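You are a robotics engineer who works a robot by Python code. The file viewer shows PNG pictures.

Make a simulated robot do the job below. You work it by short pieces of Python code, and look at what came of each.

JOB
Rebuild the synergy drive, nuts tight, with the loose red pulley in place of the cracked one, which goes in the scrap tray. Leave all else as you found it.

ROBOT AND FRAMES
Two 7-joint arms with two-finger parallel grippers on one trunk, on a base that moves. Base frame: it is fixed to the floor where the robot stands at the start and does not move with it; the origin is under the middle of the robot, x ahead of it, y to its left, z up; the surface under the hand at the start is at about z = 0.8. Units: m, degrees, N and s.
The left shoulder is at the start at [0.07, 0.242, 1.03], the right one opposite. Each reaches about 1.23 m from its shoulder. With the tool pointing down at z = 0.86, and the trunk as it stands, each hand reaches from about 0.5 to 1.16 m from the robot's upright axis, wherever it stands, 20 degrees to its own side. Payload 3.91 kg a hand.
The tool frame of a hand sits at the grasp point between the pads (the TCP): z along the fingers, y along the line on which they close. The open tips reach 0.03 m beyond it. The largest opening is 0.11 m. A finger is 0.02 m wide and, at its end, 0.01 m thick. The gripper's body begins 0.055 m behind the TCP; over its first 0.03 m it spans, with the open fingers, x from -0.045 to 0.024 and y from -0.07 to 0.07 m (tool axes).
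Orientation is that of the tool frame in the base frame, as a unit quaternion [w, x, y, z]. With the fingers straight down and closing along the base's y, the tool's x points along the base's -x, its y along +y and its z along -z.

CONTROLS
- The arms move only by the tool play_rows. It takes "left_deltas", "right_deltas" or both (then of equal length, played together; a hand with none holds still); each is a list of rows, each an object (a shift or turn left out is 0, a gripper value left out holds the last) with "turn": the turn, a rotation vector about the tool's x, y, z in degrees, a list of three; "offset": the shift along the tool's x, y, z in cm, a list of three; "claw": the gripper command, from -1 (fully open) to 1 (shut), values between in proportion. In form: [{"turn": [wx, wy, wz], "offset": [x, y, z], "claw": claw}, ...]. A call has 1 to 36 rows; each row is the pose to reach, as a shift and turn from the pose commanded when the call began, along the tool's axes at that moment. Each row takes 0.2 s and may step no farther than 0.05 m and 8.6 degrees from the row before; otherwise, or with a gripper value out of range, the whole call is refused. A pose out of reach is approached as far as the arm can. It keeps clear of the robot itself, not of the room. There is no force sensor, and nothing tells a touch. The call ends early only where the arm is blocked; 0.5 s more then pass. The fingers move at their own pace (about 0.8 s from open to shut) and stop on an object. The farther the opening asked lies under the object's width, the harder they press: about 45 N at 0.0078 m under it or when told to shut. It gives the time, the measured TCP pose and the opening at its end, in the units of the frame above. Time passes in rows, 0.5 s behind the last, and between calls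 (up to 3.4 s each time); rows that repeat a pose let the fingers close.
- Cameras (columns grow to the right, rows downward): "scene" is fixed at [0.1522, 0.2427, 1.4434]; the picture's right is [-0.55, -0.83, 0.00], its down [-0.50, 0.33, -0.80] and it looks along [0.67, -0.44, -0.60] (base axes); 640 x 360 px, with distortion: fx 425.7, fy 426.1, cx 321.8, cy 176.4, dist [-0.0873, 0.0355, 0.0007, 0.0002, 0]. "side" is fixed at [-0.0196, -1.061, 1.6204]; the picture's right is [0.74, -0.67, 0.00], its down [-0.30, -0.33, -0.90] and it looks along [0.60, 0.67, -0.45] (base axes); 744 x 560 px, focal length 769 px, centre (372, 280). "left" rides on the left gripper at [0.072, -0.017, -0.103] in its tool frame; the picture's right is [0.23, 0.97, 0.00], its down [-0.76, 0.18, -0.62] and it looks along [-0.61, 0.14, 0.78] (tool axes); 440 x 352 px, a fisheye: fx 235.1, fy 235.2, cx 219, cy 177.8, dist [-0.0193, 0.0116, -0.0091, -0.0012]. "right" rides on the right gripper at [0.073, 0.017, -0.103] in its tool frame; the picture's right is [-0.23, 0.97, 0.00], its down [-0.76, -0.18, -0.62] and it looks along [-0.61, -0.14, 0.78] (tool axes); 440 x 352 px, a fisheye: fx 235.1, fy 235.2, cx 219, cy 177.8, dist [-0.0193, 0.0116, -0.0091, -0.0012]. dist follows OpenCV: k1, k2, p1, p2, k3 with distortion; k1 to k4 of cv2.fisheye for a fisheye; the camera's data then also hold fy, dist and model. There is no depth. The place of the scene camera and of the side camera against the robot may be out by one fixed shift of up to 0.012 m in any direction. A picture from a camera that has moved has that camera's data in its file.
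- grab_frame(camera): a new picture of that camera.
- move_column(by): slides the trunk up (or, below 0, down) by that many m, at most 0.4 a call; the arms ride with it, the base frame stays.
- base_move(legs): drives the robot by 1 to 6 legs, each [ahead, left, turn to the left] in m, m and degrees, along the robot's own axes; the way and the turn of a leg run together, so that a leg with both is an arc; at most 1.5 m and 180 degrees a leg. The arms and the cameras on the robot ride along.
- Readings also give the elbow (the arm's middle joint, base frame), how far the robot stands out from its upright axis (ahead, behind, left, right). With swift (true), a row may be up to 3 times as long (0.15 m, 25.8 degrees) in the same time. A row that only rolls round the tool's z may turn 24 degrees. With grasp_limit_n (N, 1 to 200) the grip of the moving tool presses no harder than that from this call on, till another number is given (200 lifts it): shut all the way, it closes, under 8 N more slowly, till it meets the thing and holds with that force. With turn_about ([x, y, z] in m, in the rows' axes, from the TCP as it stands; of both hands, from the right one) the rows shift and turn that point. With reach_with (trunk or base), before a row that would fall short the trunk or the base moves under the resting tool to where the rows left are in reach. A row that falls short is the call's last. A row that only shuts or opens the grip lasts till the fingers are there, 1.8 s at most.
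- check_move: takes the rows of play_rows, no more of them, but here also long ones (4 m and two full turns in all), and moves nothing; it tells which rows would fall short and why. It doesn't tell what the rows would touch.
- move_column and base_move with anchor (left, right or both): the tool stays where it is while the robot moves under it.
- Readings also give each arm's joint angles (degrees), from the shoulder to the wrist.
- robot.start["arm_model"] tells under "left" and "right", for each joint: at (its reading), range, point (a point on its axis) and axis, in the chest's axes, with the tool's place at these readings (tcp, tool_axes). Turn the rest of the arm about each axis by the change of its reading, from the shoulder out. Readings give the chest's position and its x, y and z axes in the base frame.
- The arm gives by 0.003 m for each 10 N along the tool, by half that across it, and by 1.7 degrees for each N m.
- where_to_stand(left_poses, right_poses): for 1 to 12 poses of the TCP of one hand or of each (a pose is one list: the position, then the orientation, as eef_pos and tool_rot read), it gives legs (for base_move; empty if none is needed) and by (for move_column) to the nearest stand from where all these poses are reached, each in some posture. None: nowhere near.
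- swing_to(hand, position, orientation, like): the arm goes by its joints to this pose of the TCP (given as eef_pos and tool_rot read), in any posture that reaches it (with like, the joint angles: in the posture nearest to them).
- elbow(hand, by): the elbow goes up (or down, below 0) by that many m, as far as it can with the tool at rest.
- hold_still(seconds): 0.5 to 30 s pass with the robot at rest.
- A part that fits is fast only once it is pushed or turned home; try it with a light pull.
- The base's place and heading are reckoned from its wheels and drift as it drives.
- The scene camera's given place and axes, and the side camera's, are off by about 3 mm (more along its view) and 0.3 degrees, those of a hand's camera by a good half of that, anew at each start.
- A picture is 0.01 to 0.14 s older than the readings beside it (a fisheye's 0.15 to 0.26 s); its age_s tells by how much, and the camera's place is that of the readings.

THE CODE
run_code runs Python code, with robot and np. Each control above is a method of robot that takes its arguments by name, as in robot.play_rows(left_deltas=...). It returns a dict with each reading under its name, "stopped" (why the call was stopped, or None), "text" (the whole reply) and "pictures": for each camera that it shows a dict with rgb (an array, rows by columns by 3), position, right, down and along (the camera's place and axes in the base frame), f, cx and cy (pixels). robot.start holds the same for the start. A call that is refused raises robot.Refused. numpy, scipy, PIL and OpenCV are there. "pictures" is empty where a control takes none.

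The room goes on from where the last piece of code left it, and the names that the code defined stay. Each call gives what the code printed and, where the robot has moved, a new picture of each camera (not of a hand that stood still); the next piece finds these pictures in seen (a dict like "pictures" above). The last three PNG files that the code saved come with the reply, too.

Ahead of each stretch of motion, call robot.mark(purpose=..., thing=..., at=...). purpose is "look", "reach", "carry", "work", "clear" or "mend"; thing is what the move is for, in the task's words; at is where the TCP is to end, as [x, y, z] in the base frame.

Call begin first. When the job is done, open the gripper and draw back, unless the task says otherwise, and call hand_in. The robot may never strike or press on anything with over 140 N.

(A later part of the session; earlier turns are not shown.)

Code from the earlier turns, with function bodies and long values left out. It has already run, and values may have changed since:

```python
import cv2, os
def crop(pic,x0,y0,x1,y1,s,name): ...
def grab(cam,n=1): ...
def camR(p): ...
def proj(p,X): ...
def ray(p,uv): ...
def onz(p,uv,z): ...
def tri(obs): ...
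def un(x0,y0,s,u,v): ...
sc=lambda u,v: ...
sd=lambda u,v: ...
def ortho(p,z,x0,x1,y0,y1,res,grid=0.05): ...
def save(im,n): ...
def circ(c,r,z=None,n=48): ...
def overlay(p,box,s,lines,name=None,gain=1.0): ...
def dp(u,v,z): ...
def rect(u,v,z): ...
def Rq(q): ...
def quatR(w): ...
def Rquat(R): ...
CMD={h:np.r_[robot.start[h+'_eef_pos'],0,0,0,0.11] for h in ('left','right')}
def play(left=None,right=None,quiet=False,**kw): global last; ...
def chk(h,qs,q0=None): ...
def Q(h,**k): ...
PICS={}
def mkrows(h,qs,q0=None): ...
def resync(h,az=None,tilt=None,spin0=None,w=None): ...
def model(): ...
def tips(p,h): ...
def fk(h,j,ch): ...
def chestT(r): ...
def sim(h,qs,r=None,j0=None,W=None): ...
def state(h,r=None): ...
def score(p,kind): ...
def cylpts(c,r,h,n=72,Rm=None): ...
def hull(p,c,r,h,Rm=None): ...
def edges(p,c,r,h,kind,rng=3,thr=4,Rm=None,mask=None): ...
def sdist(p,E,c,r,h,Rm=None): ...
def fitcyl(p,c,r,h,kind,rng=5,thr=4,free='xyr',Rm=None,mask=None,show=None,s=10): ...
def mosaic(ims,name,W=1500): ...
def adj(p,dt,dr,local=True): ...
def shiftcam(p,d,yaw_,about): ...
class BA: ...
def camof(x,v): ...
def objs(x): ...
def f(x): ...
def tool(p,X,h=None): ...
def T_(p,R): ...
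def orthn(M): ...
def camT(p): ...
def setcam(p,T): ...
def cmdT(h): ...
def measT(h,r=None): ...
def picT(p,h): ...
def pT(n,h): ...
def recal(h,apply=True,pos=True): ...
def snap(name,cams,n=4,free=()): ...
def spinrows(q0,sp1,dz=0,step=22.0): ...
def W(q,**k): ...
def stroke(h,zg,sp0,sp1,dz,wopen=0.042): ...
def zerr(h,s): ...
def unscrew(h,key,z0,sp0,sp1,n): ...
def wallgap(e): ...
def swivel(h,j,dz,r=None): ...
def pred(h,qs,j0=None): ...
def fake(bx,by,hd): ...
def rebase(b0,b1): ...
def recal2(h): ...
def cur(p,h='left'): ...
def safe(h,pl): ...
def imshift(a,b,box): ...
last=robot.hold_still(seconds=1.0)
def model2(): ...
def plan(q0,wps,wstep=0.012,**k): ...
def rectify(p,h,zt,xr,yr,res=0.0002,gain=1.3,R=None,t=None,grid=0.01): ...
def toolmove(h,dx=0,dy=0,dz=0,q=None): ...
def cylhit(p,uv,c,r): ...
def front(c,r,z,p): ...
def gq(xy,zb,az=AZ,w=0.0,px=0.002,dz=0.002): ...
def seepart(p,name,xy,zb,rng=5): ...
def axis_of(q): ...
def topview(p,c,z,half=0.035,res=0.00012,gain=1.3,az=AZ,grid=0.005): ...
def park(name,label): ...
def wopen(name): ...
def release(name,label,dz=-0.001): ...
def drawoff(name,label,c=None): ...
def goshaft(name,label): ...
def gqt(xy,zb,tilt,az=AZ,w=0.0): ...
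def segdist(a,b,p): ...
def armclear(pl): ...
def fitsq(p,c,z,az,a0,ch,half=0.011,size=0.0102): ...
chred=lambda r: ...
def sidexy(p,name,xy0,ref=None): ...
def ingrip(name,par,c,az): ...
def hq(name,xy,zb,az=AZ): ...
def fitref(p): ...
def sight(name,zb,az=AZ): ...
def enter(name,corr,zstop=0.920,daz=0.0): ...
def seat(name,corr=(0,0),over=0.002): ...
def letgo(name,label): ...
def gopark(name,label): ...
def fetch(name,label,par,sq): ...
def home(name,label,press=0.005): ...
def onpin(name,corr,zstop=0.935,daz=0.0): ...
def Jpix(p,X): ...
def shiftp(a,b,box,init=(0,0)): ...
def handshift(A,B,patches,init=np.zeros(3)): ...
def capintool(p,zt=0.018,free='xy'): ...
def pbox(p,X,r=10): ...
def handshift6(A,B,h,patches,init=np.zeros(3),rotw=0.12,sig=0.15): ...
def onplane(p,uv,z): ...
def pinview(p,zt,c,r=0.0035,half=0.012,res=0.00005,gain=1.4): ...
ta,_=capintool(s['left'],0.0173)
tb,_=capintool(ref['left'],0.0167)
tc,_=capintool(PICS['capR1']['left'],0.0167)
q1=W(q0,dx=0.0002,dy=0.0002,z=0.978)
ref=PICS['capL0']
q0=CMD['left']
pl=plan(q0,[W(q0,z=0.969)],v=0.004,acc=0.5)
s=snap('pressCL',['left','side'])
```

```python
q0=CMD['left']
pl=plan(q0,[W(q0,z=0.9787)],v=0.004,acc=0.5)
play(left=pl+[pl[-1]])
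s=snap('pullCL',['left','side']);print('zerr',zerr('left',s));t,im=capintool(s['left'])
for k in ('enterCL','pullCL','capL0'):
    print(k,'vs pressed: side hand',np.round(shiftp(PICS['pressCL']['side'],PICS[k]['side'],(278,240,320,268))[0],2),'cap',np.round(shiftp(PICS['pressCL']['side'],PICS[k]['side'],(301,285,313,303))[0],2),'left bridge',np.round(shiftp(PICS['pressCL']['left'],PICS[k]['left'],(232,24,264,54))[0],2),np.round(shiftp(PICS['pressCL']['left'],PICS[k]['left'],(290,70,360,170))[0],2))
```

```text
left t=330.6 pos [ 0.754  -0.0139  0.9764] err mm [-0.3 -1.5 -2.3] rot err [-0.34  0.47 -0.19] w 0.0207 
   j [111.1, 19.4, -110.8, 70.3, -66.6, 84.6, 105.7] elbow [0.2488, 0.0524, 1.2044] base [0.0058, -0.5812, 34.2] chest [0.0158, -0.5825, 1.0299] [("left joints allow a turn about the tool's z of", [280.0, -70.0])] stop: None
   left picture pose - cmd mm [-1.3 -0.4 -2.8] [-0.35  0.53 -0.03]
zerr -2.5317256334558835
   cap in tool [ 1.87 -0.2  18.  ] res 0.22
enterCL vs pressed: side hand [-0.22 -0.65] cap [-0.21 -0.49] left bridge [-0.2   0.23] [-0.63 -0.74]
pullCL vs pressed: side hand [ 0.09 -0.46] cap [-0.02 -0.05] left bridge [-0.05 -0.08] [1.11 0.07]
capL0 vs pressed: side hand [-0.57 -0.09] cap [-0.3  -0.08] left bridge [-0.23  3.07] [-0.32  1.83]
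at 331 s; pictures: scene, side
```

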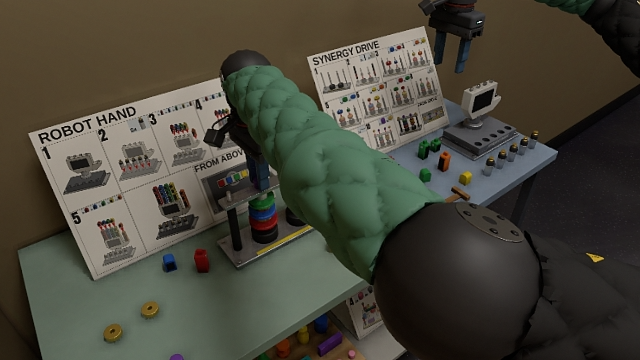

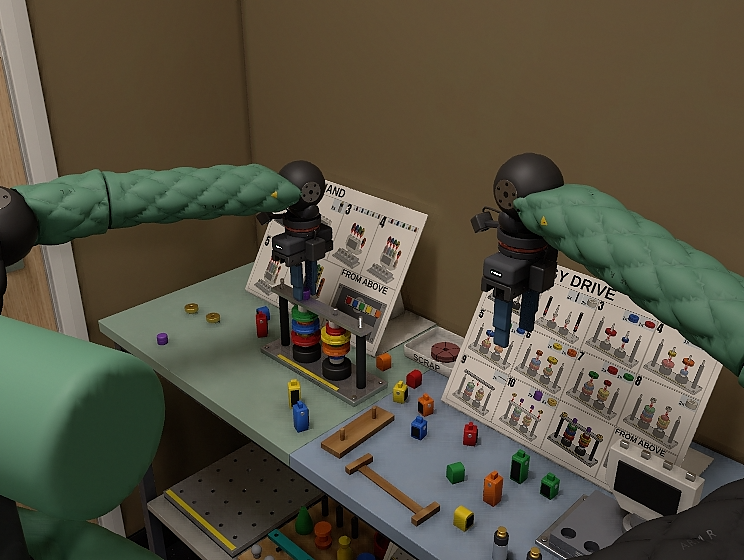

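```python
p=PICS['hov2CL']['left']
par,E,m,im=fitcyl(p,[0.578,0.242,0.8185],0.0102,0.0165,'purple',rng=5,free='xy',mask=lambda q:q[1]<198);print('capR from the earlier picture',par,m)
q0=Q('left',z=0.977);w=0.038
robot.mark(purpose='clear',thing='first purple cap on its pin',at=[q0[0],q0[1],1.01])
play(left=[W(q0,w=w)],quiet=True)
q0=CMD['left']
qh=np.array([0.5785,0.243,0.864,0,0,154,w])
robot.mark(purpose='reach',thing='second purple cap on the table',at=[0.5785,0.243,0.834])
pl=plan(q0,[W(q0,z=1.02),np.array([0.64,0.16,1.0,0,0,200,w]),W(qh,z=0.93,spin=160),qh],v=[0.022,0.038,0.038,0.02],blend=[0.018,0.05,0.03])
play(left=safe('left',pl+[pl[-1]]*2))
s=snap('hov2CR',['left','side','scene'])
par,E,m,im=fitcyl(s['left'],[0.578,0.243,0.8175],0.0102,0.0165,'purple',rng=6,free='xy',show=True);print(par,m)
mosaic([im]+[overlay(p,(265,270,385,345),6,[],None,1.4) for p in (s['side'],PICS['start']['side'])],'a.png',1900)
```

```text
capR from the earlier picture [0.5769 0.2426 0.8185 0.0102 0.0165] 0.10724502998874641
   rows 22 wall gap 0.175 j7 [-30. 105.] end j [ 102.   43. -106.   75.  -80.   84.  -30.]
left t=336.1 pos [0.5766 0.2424 0.8631] err mm [-1.9 -0.6 -0.9] rot err [-0.09  0.14  0.35] w 0.0377 
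   j [101.8, 43.1, -106.5, 75.5, -79.8, 83.7, -29.2] elbow [0.0754, 0.1719, 1.1087] base [0.0058, -0.5812, 34.2] chest [0.0131, -0.5815, 1.0316] [("left joints allow a turn about the tool's z of", [140.0, -200.0])] stop: None
   left picture pose - cmd mm [-1.5 -0.7  0.5] [-0.01  0.04  0.32]
[0.5809 0.2416 0.8175 0.0102 0.0165] 0.1111848646695961
at 336 s; pictures: scene, left, side, a.png
```

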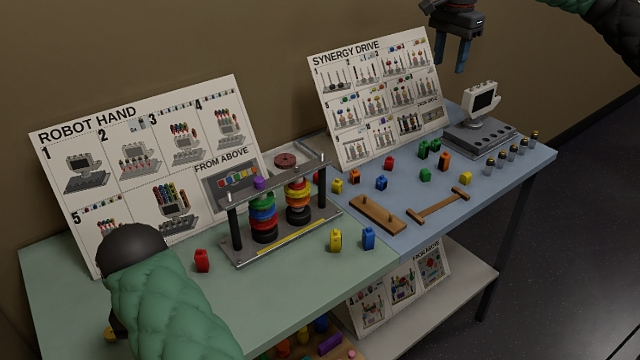

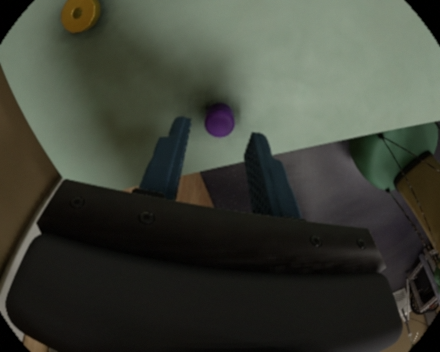

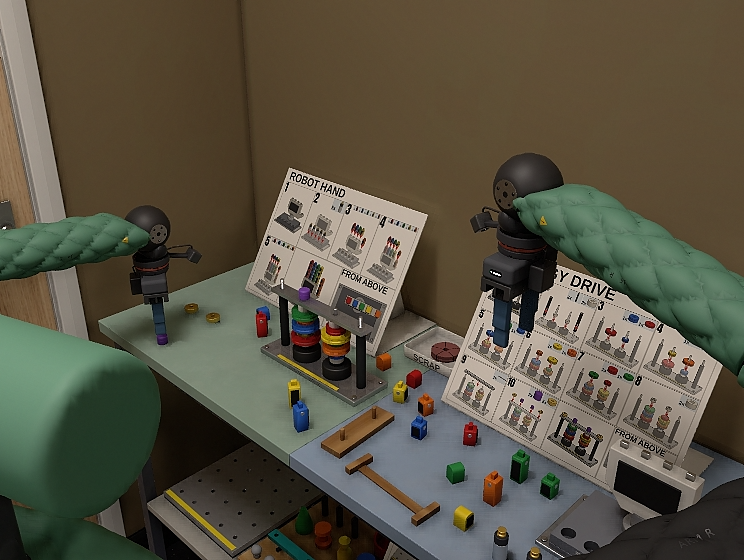

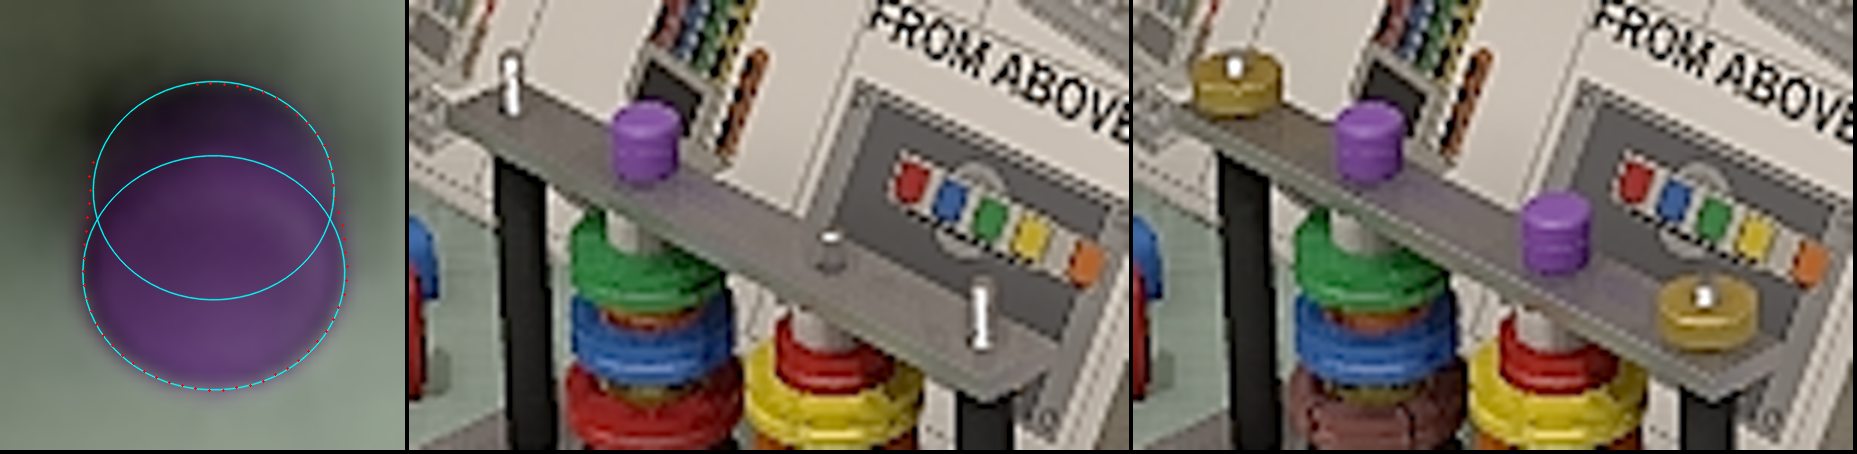

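```python
qg=Q('left',p=[0.5805,0.2420,0.834])
play(left=plan(CMD['left'],[qg],v=0.010)+[W(qg,w=0)])
s=snap('grip2CR',['left']);t,im=capintool(s['left'])
assert abs(last['left_gripper_width']-0.0207)<0.0015
# pin in the reference: tool x 2.9 (same assumed height)
q0=CMD['left'];qt=toolmove('left',dx=0.0027-t[0],q=np.array([0.7574,-0.0971,1.006,0,0,154,0]));print(qt)
robot.mark(purpose='carry',thing='second purple cap, onto the right pin',at=[qt[0],qt[1],0.976])
pl=plan(q0,[W(q0,dz=0.08),np.array([0.685,0.0,1.02,0,0,154,0]),W(qt,z=1.02),qt],v=[0.027,0.038,0.028,0.006],blend=[0.035,0.05,0.009])
play(left=safe('left',pl+[pl[-1]]*3))
s=snap('sightCR',['left','side','scene']);ref=PICS['capR1']
ta,_=capintool(s['left'],0.0173);tc,_=capintool(ref['left'],0.0173);capintool(s['left'],free='xyz')
print('zerr',zerr('left',s))
mosaic([pinview(s['left'],0.056,ta),pinview(ref['left'],0.056,tc)]+[overlay(p,(165,95,275,215),4,[],None,1.3) for p in (s['left'],ref['left'])],'a.png',1900)
mosaic([overlay(p,(305,260,365,330),9,[],None,1.4) for p in (s['side'],ref['side'])],'b.png',1800)
```

```text
left t=338.0 pos [0.5794 0.2413 0.8324] err mm [-1.1 -0.7 -1.6] rot err [0.05 0.22 0.35] w 0.0208 
   j [99.8, 42.7, -106.7, 75.3, -80.8, 81.9, -29.0] elbow [0.0799, 0.1708, 1.0933] base [0.0058, -0.5812, 34.2] chest [0.0131, -0.5815, 1.0316] [("left joints allow a turn about the tool's z of", [140.0, -200.0])] stop: None
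   left picture pose - cmd mm [-0.9  1.3  0. ] [0.09 0.15 0.42]
   cap in tool [-2.04  0.03 18.  ] res 0.30
[  0.7617  -0.0992   1.006    0.       0.     154.       0.    ]
   rows 21 wall gap 0.176 j7 [-30.  -6.] end j [ 108.   17. -101.   73.  -72.   90.   -6.]
left t=342.3 pos [ 0.7619 -0.1011  1.005 ] err mm [ 0.2 -1.9 -1. ] rot err [-0.05 -0.22 -0.02] w 0.0208 
   j [108.6, 17.3, -100.9, 74.1, -72.0, 89.3, -5.2] elbow [0.2693, 0.0394, 1.1926] base [0.0058, -0.5812, 34.2] chest [0.0146, -0.5829, 1.0314] [("left joints allow a turn about the tool's z of", [160.0, -190.0])] stop: None
   left picture pose - cmd mm [-0.4 -0.3 -1.3] [-0.1  -0.2  -0.01]
   cap in tool [-1.79 -0.04 17.3 ] res 0.27
   cap in tool [ 3.25  0.06 17.3 ] res 0.21
   cap in tool [-2.74  0.19 18.74] res 0.20
zerr -1.1400501157762255
at 342 s; pictures: scene, left, side, a.png, b.png
```

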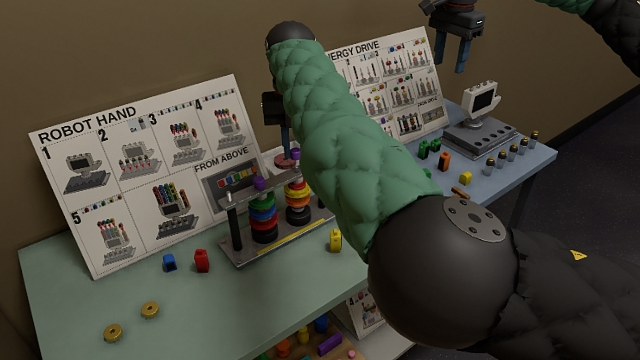

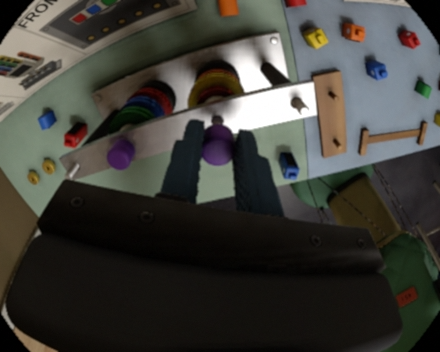

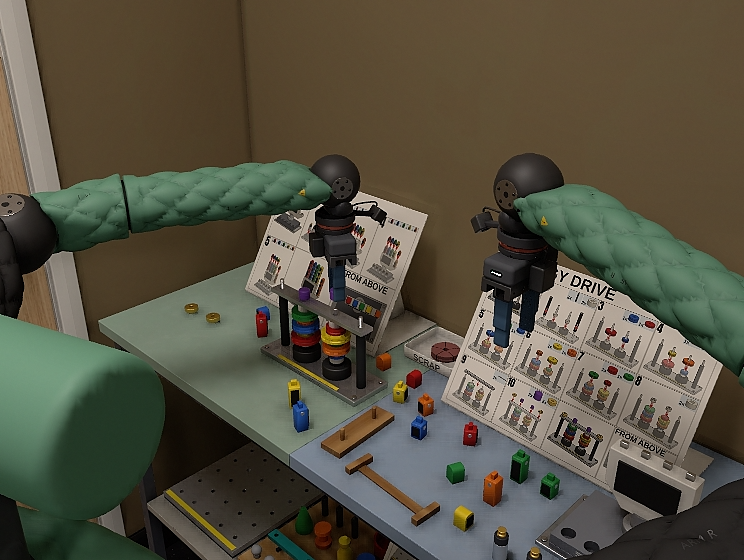

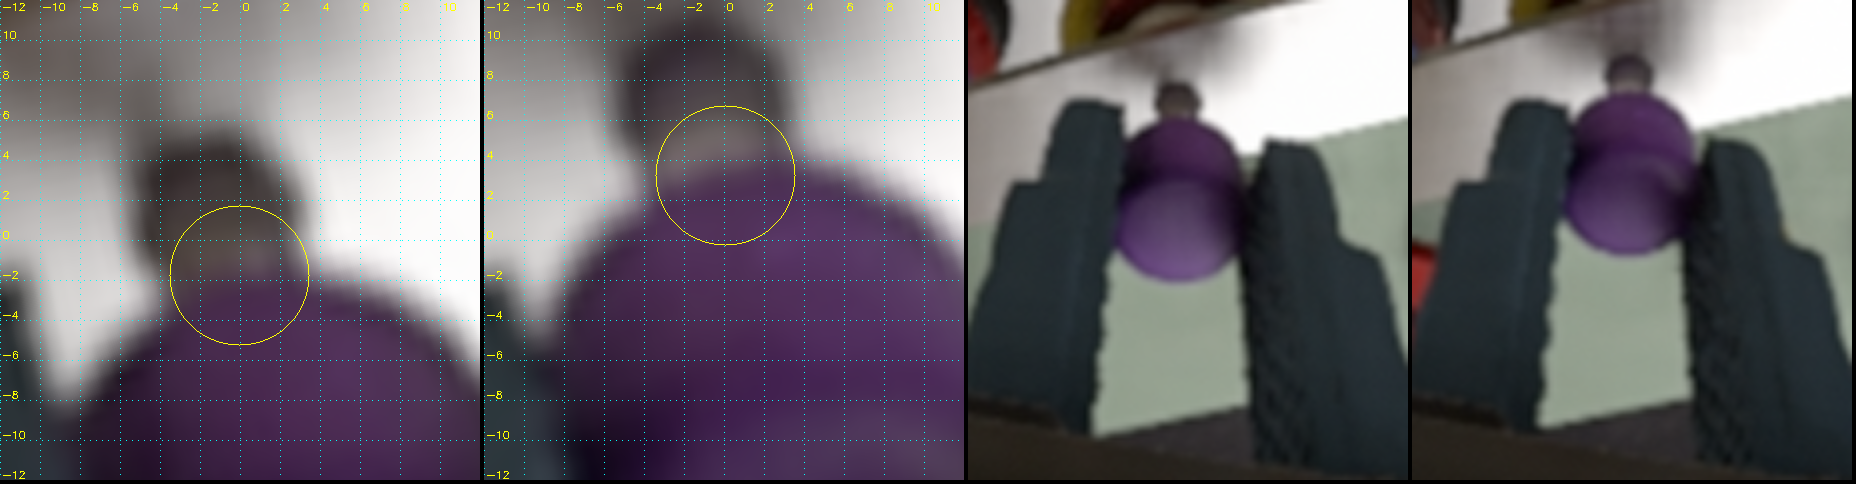

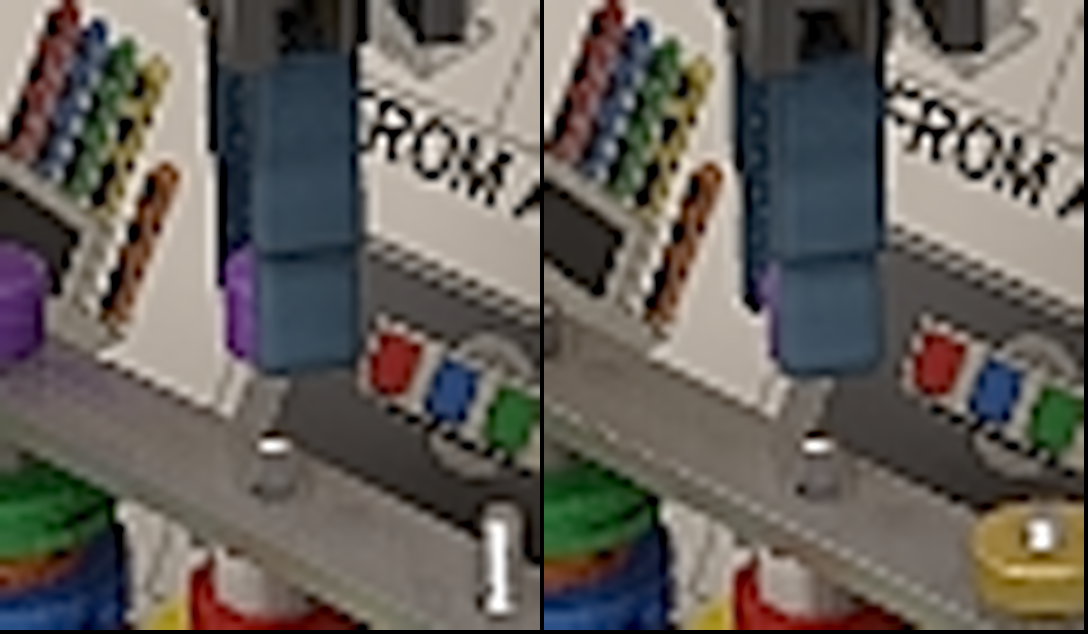

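```python
q0=CMD['left'];q1=W(q0,z=0.978)
pl=plan(q0,[W(q1,z=0.988),q1],v=[0.008,0.004],blend=0,acc=0.5)
play(left=pl)
s=snap('enterCR',['left','side']);ez=zerr('left',s);print('zerr',ez)
assert ez<2.0
robot.mark(purpose='work',thing='second purple cap, press home and try with a light pull',at=[q0[0],q0[1],0.976])
pl=plan(q1,[W(q1,z=0.969)],v=0.004,acc=0.5)
play(left=pl+[pl[-1]])
s=snap('pressCR',['left','side']);ep=zerr('left',s);print('zerr',ep,'z',0.969+ep/1000);t,im=capintool(s['left'])
assert 0.969+ep/1000<0.978
pl=plan(CMD['left'],[W(q1,z=0.969+ep/1000+0.0025)],v=0.004,acc=0.5)
play(left=pl+[pl[-1]])
s=snap('pullCR',['left','side']);print('zerr',zerr('left',s));t,im=capintool(s['left'])
for k in ('enterCR','pullCR'):
    print(k,'vs pressed: side hand',np.round(shiftp(PICS['pressCR']['side'],PICS[k]['side'],(322,250,355,275))[0],2),'cap+finger',np.round(shiftp(PICS['pressCR']['side'],PICS[k]['side'],(327,300,346,318))[0],2),'left other cap',np.round(shiftp(PICS['pressCR']['left'],PICS[k]['left'],(88,150,130,185))[0],2))
ref=PICS['capR0']
mosaic([overlay(p,(165,95,275,215),4,[],None,1.3) for p in (s['left'],ref['left'])]+[overlay(p,(310,280,360,330),9,[],None,1.4) for p in (s['side'],ref['side'])],'b.png',1850)
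```

```text
left t=344.1 pos [ 0.7613 -0.1     0.9761] err mm [-0.4 -0.8 -1.9] rot err [ 0.    0.   -0.13] w 0.0208 
   j [107.1, 17.5, -101.5, 74.9, -73.0, 87.9, -4.8] elbow [0.274, 0.0446, 1.1803] base [0.0058, -0.5812, 34.2] chest [0.0144, -0.5826, 1.0313] [("left joints allow a turn about the tool's z of", [160.0, -190.0])] stop: None
   left picture pose - cmd mm [ 0.1 -0.7 -0.6] [-0.1  -0.02 -0.03]
zerr -1.2293087571432215
left t=345.3 pos [ 0.761  -0.1007  0.9747] err mm [-0.7 -1.5  5.7] rot err [ 0.11 -0.03 -0.02] w 0.0208 
   j [106.8, 17.4, -101.6, 74.7, -73.2, 87.9, -4.8] elbow [0.2706, 0.0456, 1.1757] base [0.0058, -0.5812, 34.2] chest [0.0136, -0.5837, 1.0301] [("left joints allow a turn about the tool's z of", [160.0, -190.0])] stop: None
   left picture pose - cmd mm [-0.3  0.3  6.3] [ 0.12 -0.09 -0.01]
zerr 6.011050734944456 z 0.9750110507349444
   cap in tool [-2.16  0.21 18.  ] res 0.30
left t=346.6 pos [ 0.7611 -0.1006  0.9746] err mm [-0.6 -1.4 -2.9] rot err [ 0.03  0.11 -0.13] w 0.0208 
   j [106.9, 17.6, -101.4, 75.1, -73.1, 88.0, -4.7] elbow [0.2729, 0.0428, 1.1765] base [0.0058, -0.5812, 34.2] chest [0.0142, -0.5824, 1.0314] [("left joints allow a turn about the tool's z of", [160.0, -190.0])] stop: None
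   left picture pose - cmd mm [-0.3  0.3 -2.1] [-0.   -0.01 -0.06]
zerr -2.5208379159396
   cap in tool [-2.23  0.26 18.  ] res 0.23
enterCR vs pressed: side hand [ 0.07 -1.18] cap+finger [-0.   -0.69] left other cap [ 2.09 -2.35]
pullCR vs pressed: side hand [-0.02 -0.14] cap+finger [0.01 0.03] left other cap [-0.05  0.14]
at 347 s; pictures: scene, left, side, b.png
```

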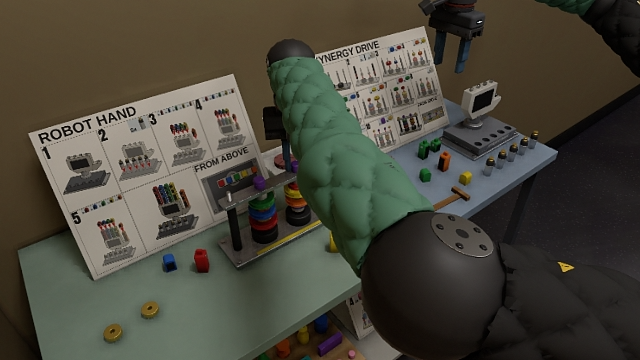

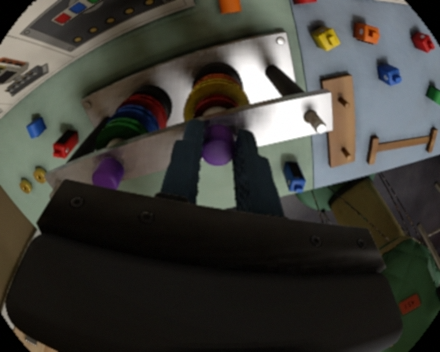

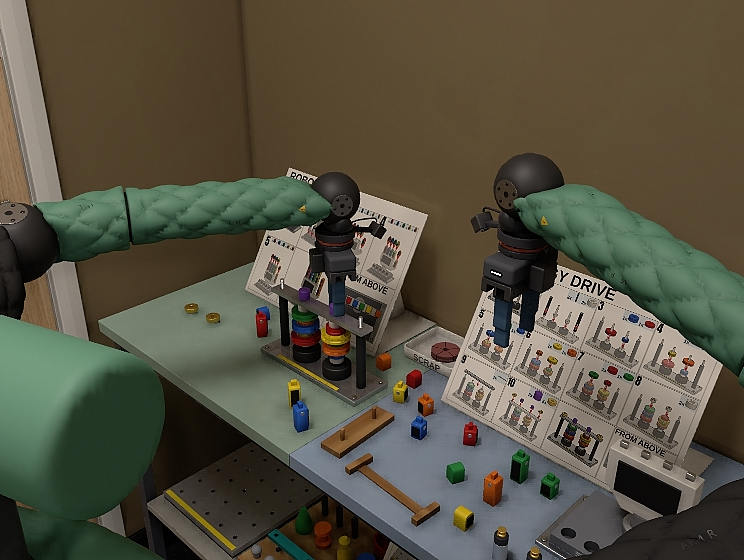

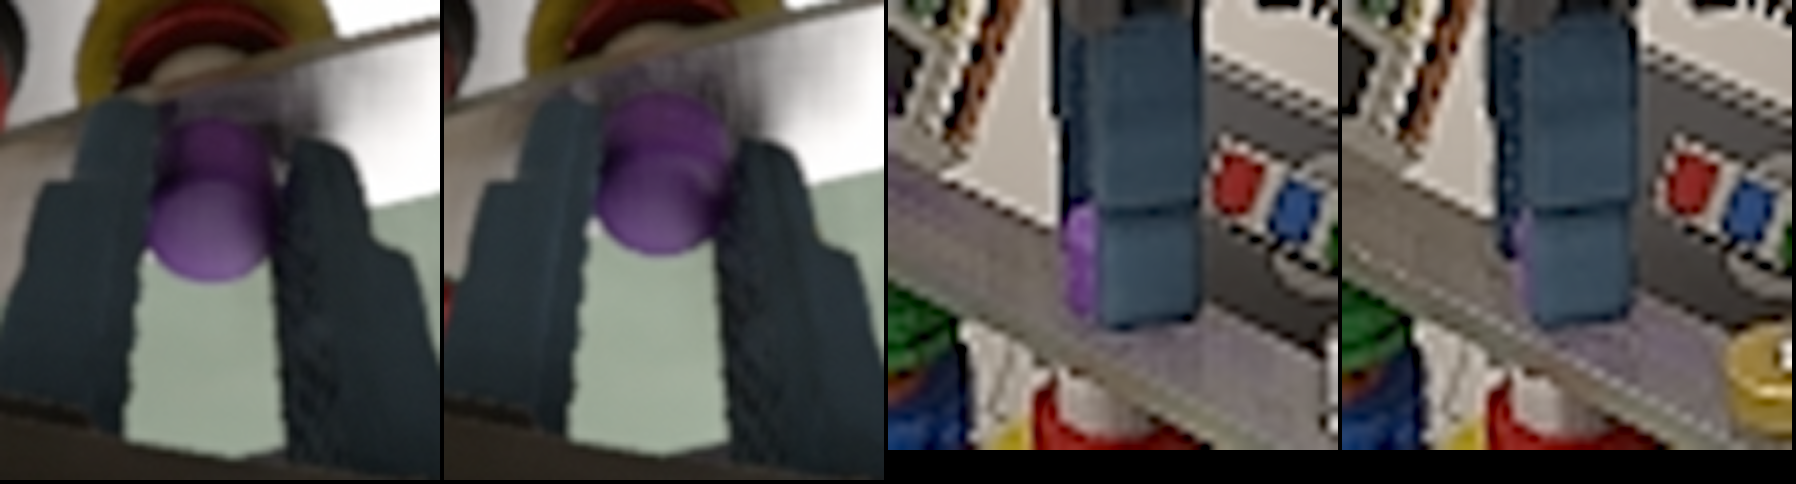

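```python
p=PICS['grip2CL']['left']
for c in ([0.70,0.25],[0.689,0.315]):
    par,E,m,im=fitcyl(p,[c[0],c[1],0.8125],0.0143,0.010,'brass',rng=6,free='xy');print('nut from the earlier picture',par,round(m,2))
q0=Q('left',z=0.976);w=0.044
robot.mark(purpose='clear',thing='second purple cap on its pin',at=[q0[0],q0[1],1.01])
play(left=[W(q0,w=0.036)],quiet=True)
q0=CMD['left']
qh=np.array([0.700,0.248,0.864,0,0,274,w])
robot.mark(purpose='reach',thing='first nut on the table',at=[0.700,0.248,0.836])
pl=plan(q0,[W(q0,z=1.022),np.array([0.70,0.17,1.01,0,0,235,w]),W(qh,z=0.93,spin=268),qh],v=[0.022,0.038,0.038,0.02],blend=[0.018,0.05,0.03])
play(left=safe('left',pl+[pl[-1]]*2))
s=snap('hov2NL',['left','side','scene'])
par,E,m,im=fitcyl(s['left'],[0.700,0.248,0.8125],0.0143,0.010,'brass',rng=6,free='xy',show=True);print(par,m)
im2=rectify(s['left'],'left',0.864-0.8125,(-0.022,0.022),(-0.022,0.022),res=0.0001,grid=0.005)[0]
mosaic([im,im2]+[overlay(p,(265,270,385,345),6,[],None,1.4) for p in (s['side'],PICS['start']['side'])],'a.png',1600)
```

```text
nut from the earlier picture [0.7026 0.2489 0.8125 0.0143 0.01  ] 0.21
nut from the earlier picture [0.6901 0.3177 0.8125 0.0143 0.01  ] 0.61
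   rows 23 wall gap 0.265 j7 [-5. 82.] end j [ 102.   27. -114.   52.  -70.   82.   82.]
left t=352.0 pos [0.7003 0.2467 0.8635] err mm [ 0.3 -1.3 -0.5] rot err [-0.16 -0.17  0.13] w 0.044 
   j [102.3, 26.8, -114.6, 52.9, -69.7, 81.2, 82.3] elbow [0.211, 0.1061, 1.1217] base [0.0058, -0.5812, 34.2] chest [0.0143, -0.5815, 1.0288] [("left joints allow a turn about the tool's z of", [250.0, -90.0])] stop: None
   left picture pose - cmd mm [-1.4 -0.7 -0.1] [-0.04 -0.22  0.2 ]
[0.7011 0.2482 0.8125 0.0143 0.01  ] 0.42023240884716984
at 352 s; pictures: scene, left, side, a.png
```

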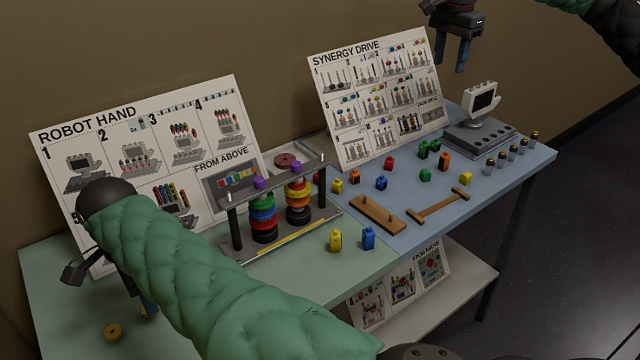

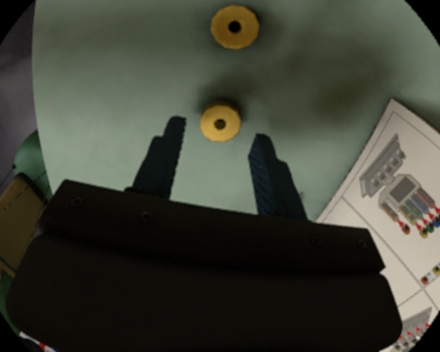

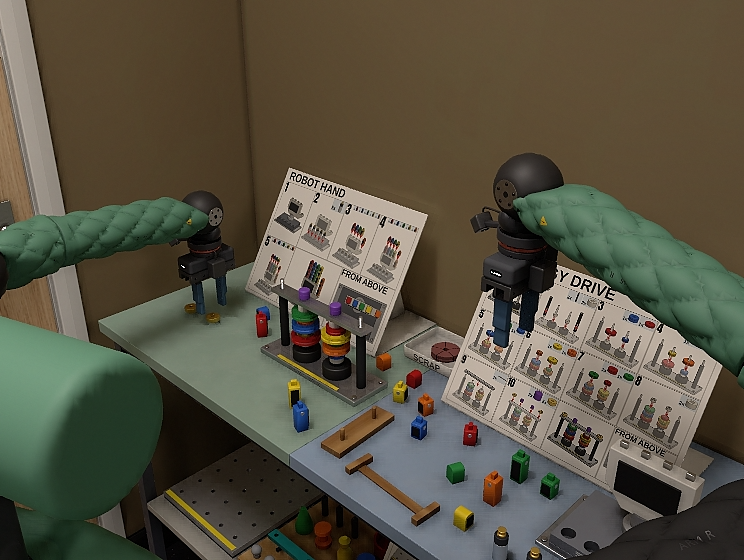

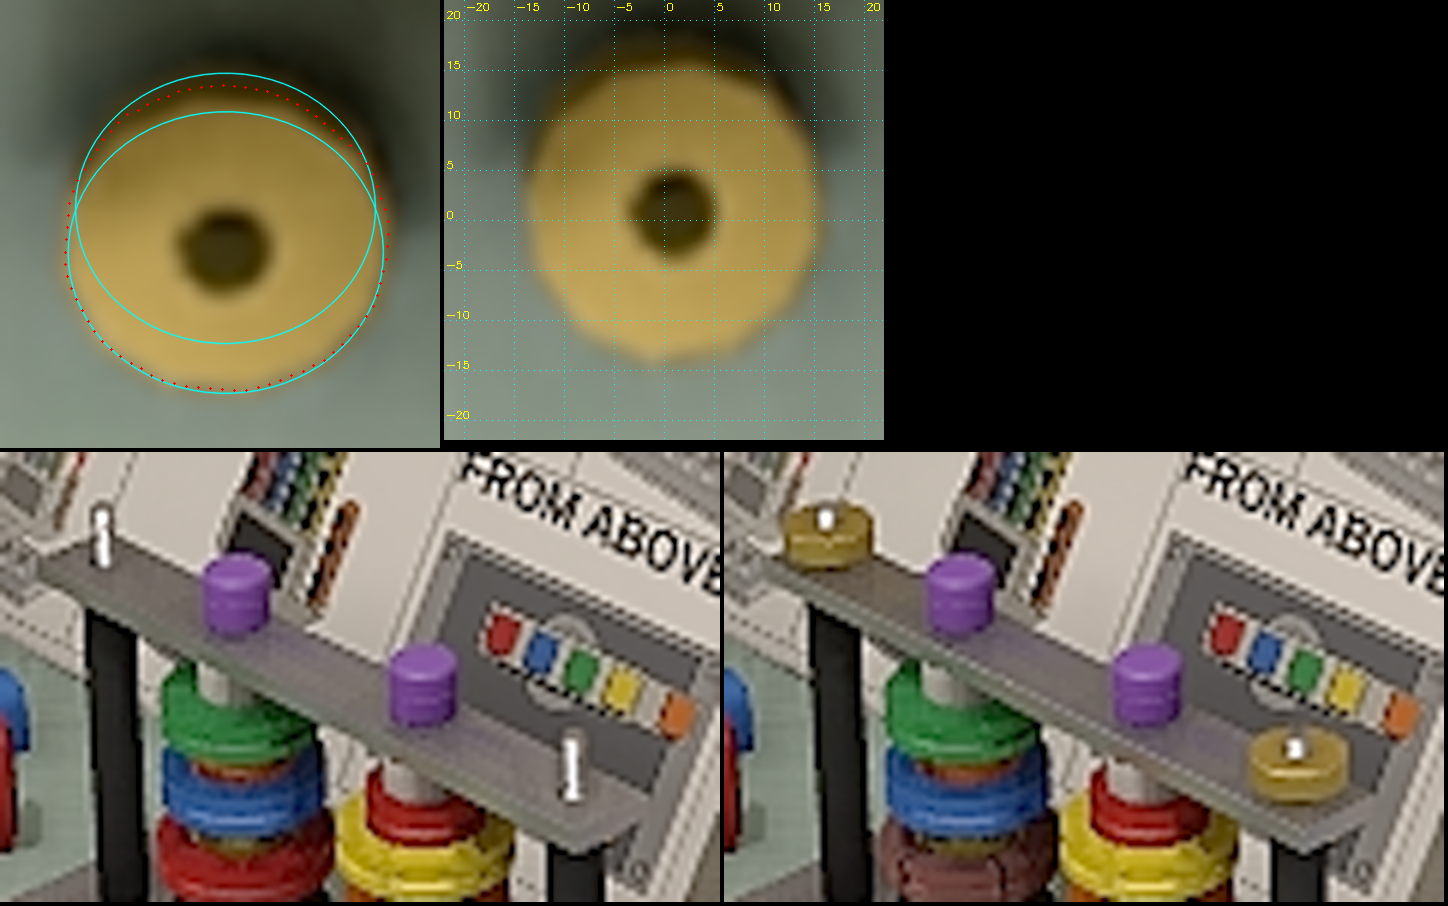

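```python
def nutintool(p,zt=0.023):
    c=p['left_p']+p['left_R']@[0,0,zt]
    par,E,m,im=fitcyl(p,c,0.0143,0.010,'brass',rng=5,free='xy',show=True);t=tool(p,par[:3]);print('   nut in tool',np.round(t*1000,2),'res %.2f'%m);return t,im
qg=Q('left',p=[0.7009,0.2487,0.8358])
play(left=plan(CMD['left'],[qg],v=0.010)+[W(qg,w=0)])
s=snap('grip2NL',['left']);t,im=nutintool(s['left'])
assert abs(last['left_gripper_width']-0.027)<0.002
SL=np.array([0.7498,0.0549])
q0=CMD['left'];qt=toolmove('left',dx=-np.clip(t[0],-.002,.002),q=np.array([SL[0],SL[1],1.012,0,0,334,0]));print(qt)
robot.mark(purpose='carry',thing='first nut, onto the left stud',at=[qt[0],qt[1],0.98])
pl=plan(q0,[W(q0,dz=0.09,spin=284),np.array([0.728,0.115,1.025,0,0,318,0]),W(qt,z=1.025),qt],v=[0.027,0.034,0.026,0.006],blend=[0.035,0.04,0.008])
play(left=safe('left',pl+[pl[-1]]*3))
s=snap('sightNL',['left','side','scene']);ref=PICS['nutLoff']
ta,ima=nutintool(s['left']);tb,imb=nutintool(ref['left']);print('zerr',zerr('left',s))
mosaic([pinview(s['left'],0.0555,ta),pinview(ref['left'],0.0555,tb)]+[overlay(p,(165,95,275,215),4,[],None,1.3) for p in (s['left'],ref['left'])],'a.png',1900)
mosaic([overlay(p,(255,235,315,305),9,[],None,1.4) for p in (s['side'],ref['side'])]+[ima],'b.png',1800)
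```

```text
left t=354.2 pos [0.7013 0.2483 0.8351] err mm [ 0.4 -0.4 -0.7] rot err [-0.09  0.24  0.05] w 0.0267 
   j [100.6, 26.4, -114.7, 52.3, -70.2, 80.0, 82.1] elbow [0.2138, 0.1068, 1.1091] base [0.0058, -0.5812, 34.2] chest [0.0145, -0.5814, 1.0288] [("left joints allow a turn about the tool's z of", [250.0, -90.0])] stop: None
   left picture pose - cmd mm [ 0.8  0.2 -1.6] [-0.11  0.04  0.14]
   nut in tool [ 0.84 -0.05 23.  ] res 0.28
[  0.7506   0.0545   1.012    0.       0.     334.       0.    ]
   rows 17 wall gap 0.266 j7 [ 82. 157.] end j [ 115.   19. -117.   63.  -61.   86.  157.]
left t=357.7 pos [0.7506 0.053  1.0108] err mm [ 0.  -1.5 -1.2] rot err [ 0.06 -0.25  0.23] w 0.0267 
   j [114.7, 19.6, -116.5, 64.1, -61.7, 84.6, 157.8] elbow [0.2386, 0.0482, 1.2341] base [0.0058, -0.5812, 34.2] chest [0.0146, -0.5823, 1.0294] [("left joints allow a turn about the tool's z of", [330.0, -20.0])] stop: None
   left picture pose - cmd mm [ 0.2 -1.2 -0.8] [-0.04 -0.12  0.2 ]
   nut in tool [ 0.81  0.28 23.  ] res 0.31
   nut in tool [ 1.02 -0.34 23.  ] res 0.30
zerr -1.015972657738562
at 358 s; pictures: scene, left, side, a.png, b.png
```

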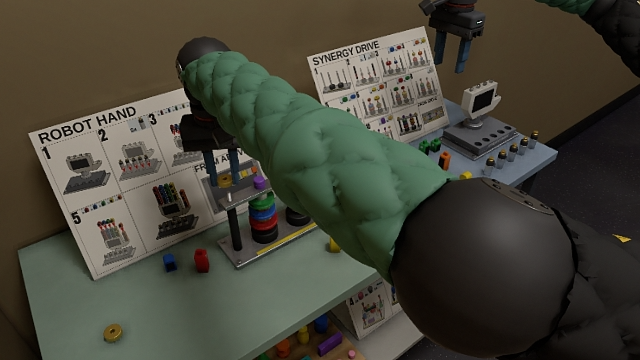

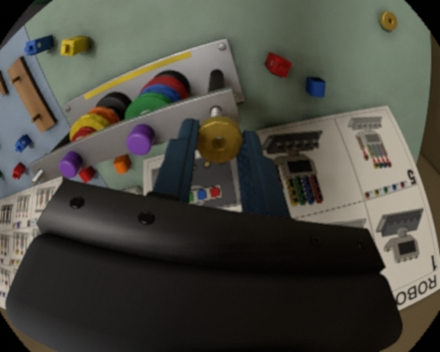

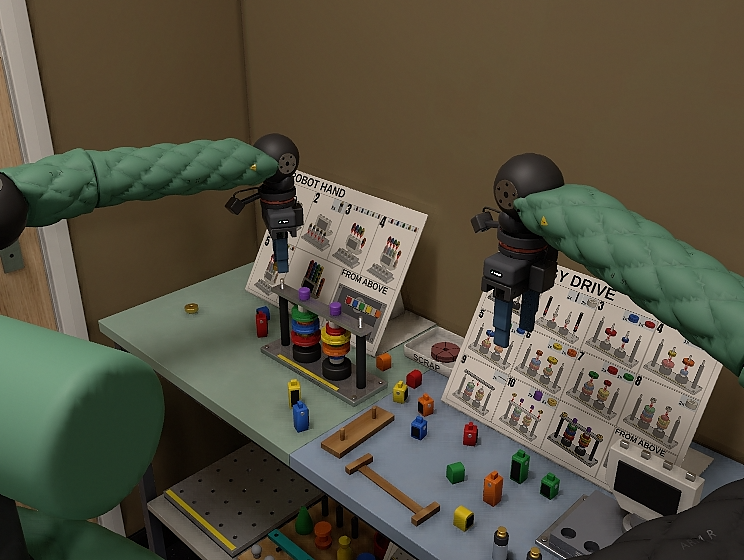

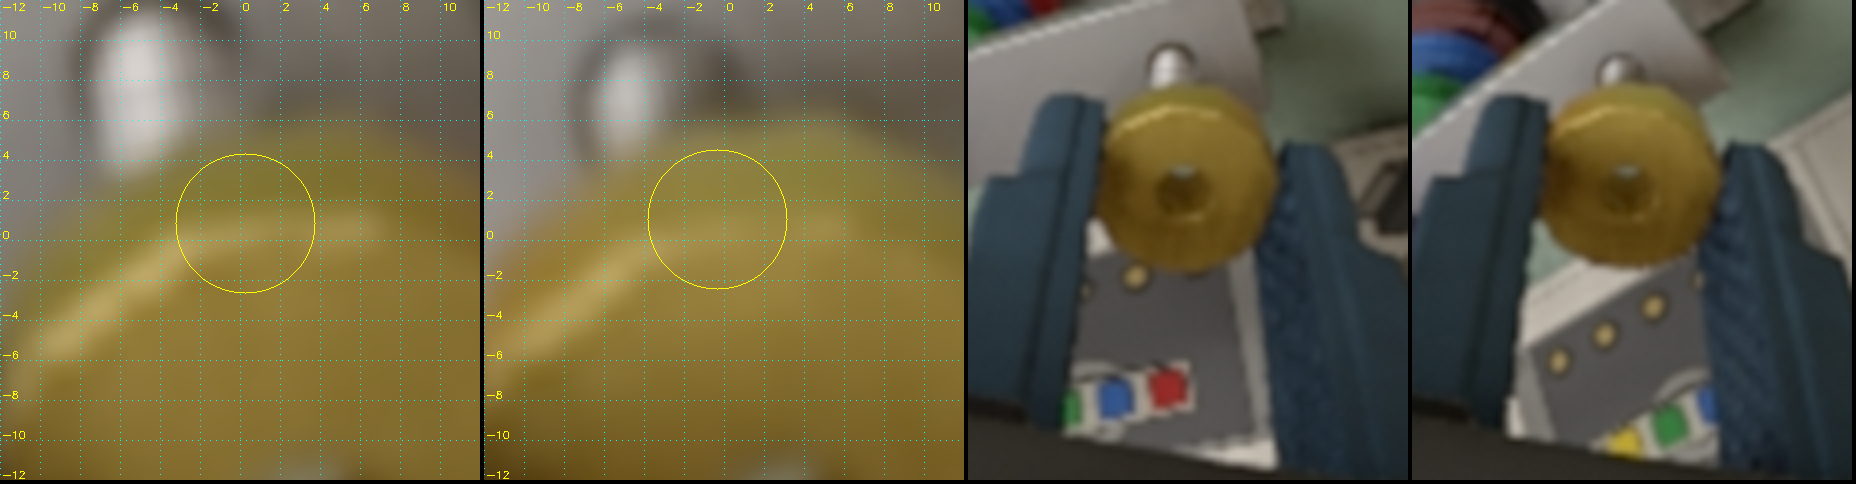

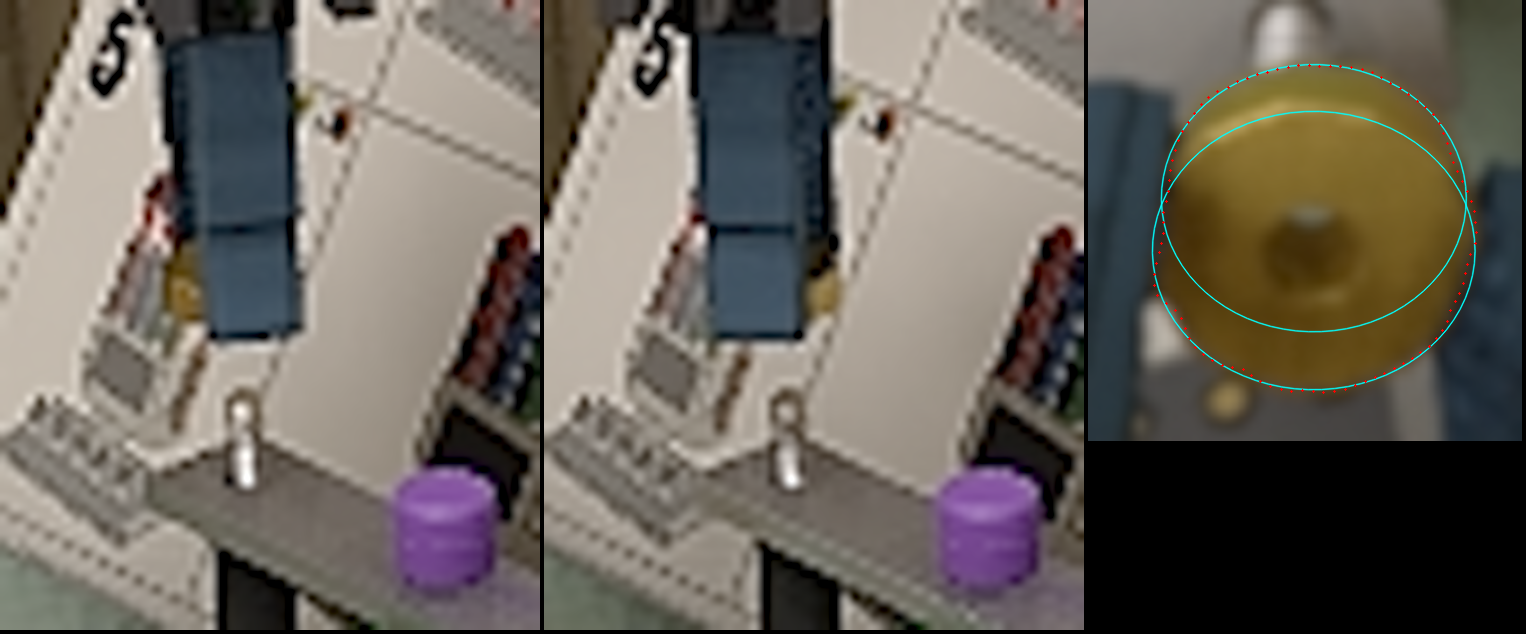

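```python
p=s['left']
cs=[]
for c in ([0.7541,-0.0115],[0.7595,-0.097]):
    par,E,m,im=fitcyl(p,[c[0],c[1],0.9585],0.0102,0.0165,'purple',rng=6,free='xy',show=True);cs.append(par[:2]);print(par,m)
u=(cs[0]-cs[1]);print('cap distance',np.linalg.norm(u),'yaw',np.degrees(np.arctan2(-u[0],u[1])))
u=np.array([-np.sin(np.radians(3.6)),np.cos(np.radians(3.6))]);st=cs[0]+0.065*u;print('stud by cap',st,'in tool',np.round(tool(p,np.r_[st,0.957])*1000,2))
# stud-to-cap distance from the tight-nut pictures
for k,cn,cc in (('hovL',[0.7492,0.055],[0.754,-0.010]),('nutL0',[0.7492,0.055],[0.754,-0.010])):
    q=PICS[k]['left']
    try:
        a=fitcyl(q,cn+[0.952],0.0143,0.010,'brass',rng=6,free='xy')[0];b=fitcyl(q,cc+[0.9585],0.0102,0.0165,'purple',rng=6,free='xy')[0];print(k,a[:2],b[:2],(a-b)[:2],np.linalg.norm((a-b)[:2]))
    except Exception as e: print(k,e)
ims=[]
for q in (p,ref['left']):
    im=rectify(q,'left',0.0705,(-0.012,0.016),(-0.018,0.018),res=0.00006,gain=1.0,grid=0.002)[0];ims.append(im)
mosaic(ims+[overlay(p,(200,95,240,125),15,[],None,1.0)],'a.png',1900)
```

```text
[ 0.7521 -0.0124  0.9585  0.0102  0.0165] 0.11683071697931169
[ 0.7565 -0.0987  0.9585  0.0102  0.0165] 0.11333663061542865
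cap distance 0.08645822812237523 yaw 2.934673918012152
stud by cap [0.748  0.0525] in tool [ 1.43 -2.95 55.  ]
hovL [0.7489 0.0551] [ 0.7513 -0.0109] [-0.0025  0.066 ] 0.06605599528185965
nutL0 [0.7496 0.0547] [ 0.7522 -0.0105] [-0.0026  0.0653] 0.06532368313362948
at 358 s; pictures: a.png
```

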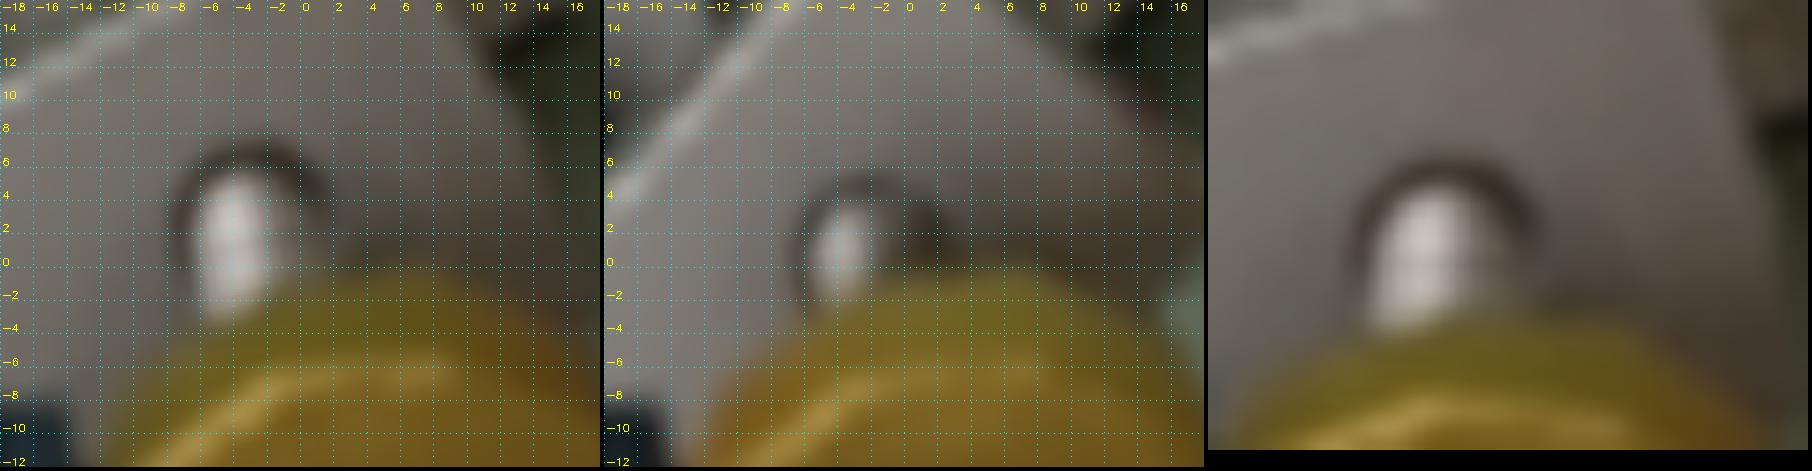

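```python
q0=CMD['left'];q1=toolmove('left',dx=0.0002,dy=-0.0029)
pl=plan(q0,[W(q1,z=0.998),W(q1,z=0.984)],v=[0.007,0.004],blend=0,acc=0.5)
play(left=pl+[pl[-1]])
s=snap('enterNL',['left','side']);print('zerr',zerr('left',s));t,im=nutintool(s['left'])
mosaic([overlay(s['left'],(175,105,265,185),7,[],None,1.3),overlay(s['side'],(255,250,315,305),9,[],None,1.4)],'b.png',1850)
```

```text
left t=359.6 pos [0.7476 0.0511 0.9927] err mm [-1.5 -0.9  8.7] rot err [ 0.01 -0.47  0.23] w 0.0268 
   j [114.4, 19.8, -117.8, 65.4, -61.5, 82.6, 158.3] elbow [0.2375, 0.048, 1.2287] base [0.0058, -0.5812, 34.2] chest [0.0123, -0.5836, 1.0302] [("left joints allow a turn about the tool's z of", [330.0, -20.0])] stop: None
   left picture pose - cmd mm [-0.9 -1.1  9.5] [ 0.09 -0.51  0.27]
zerr 9.110703558619871
   nut in tool [ 0.93  0.2  23.  ] res 0.29
at 360 s; pictures: scene, left, side, b.png
```

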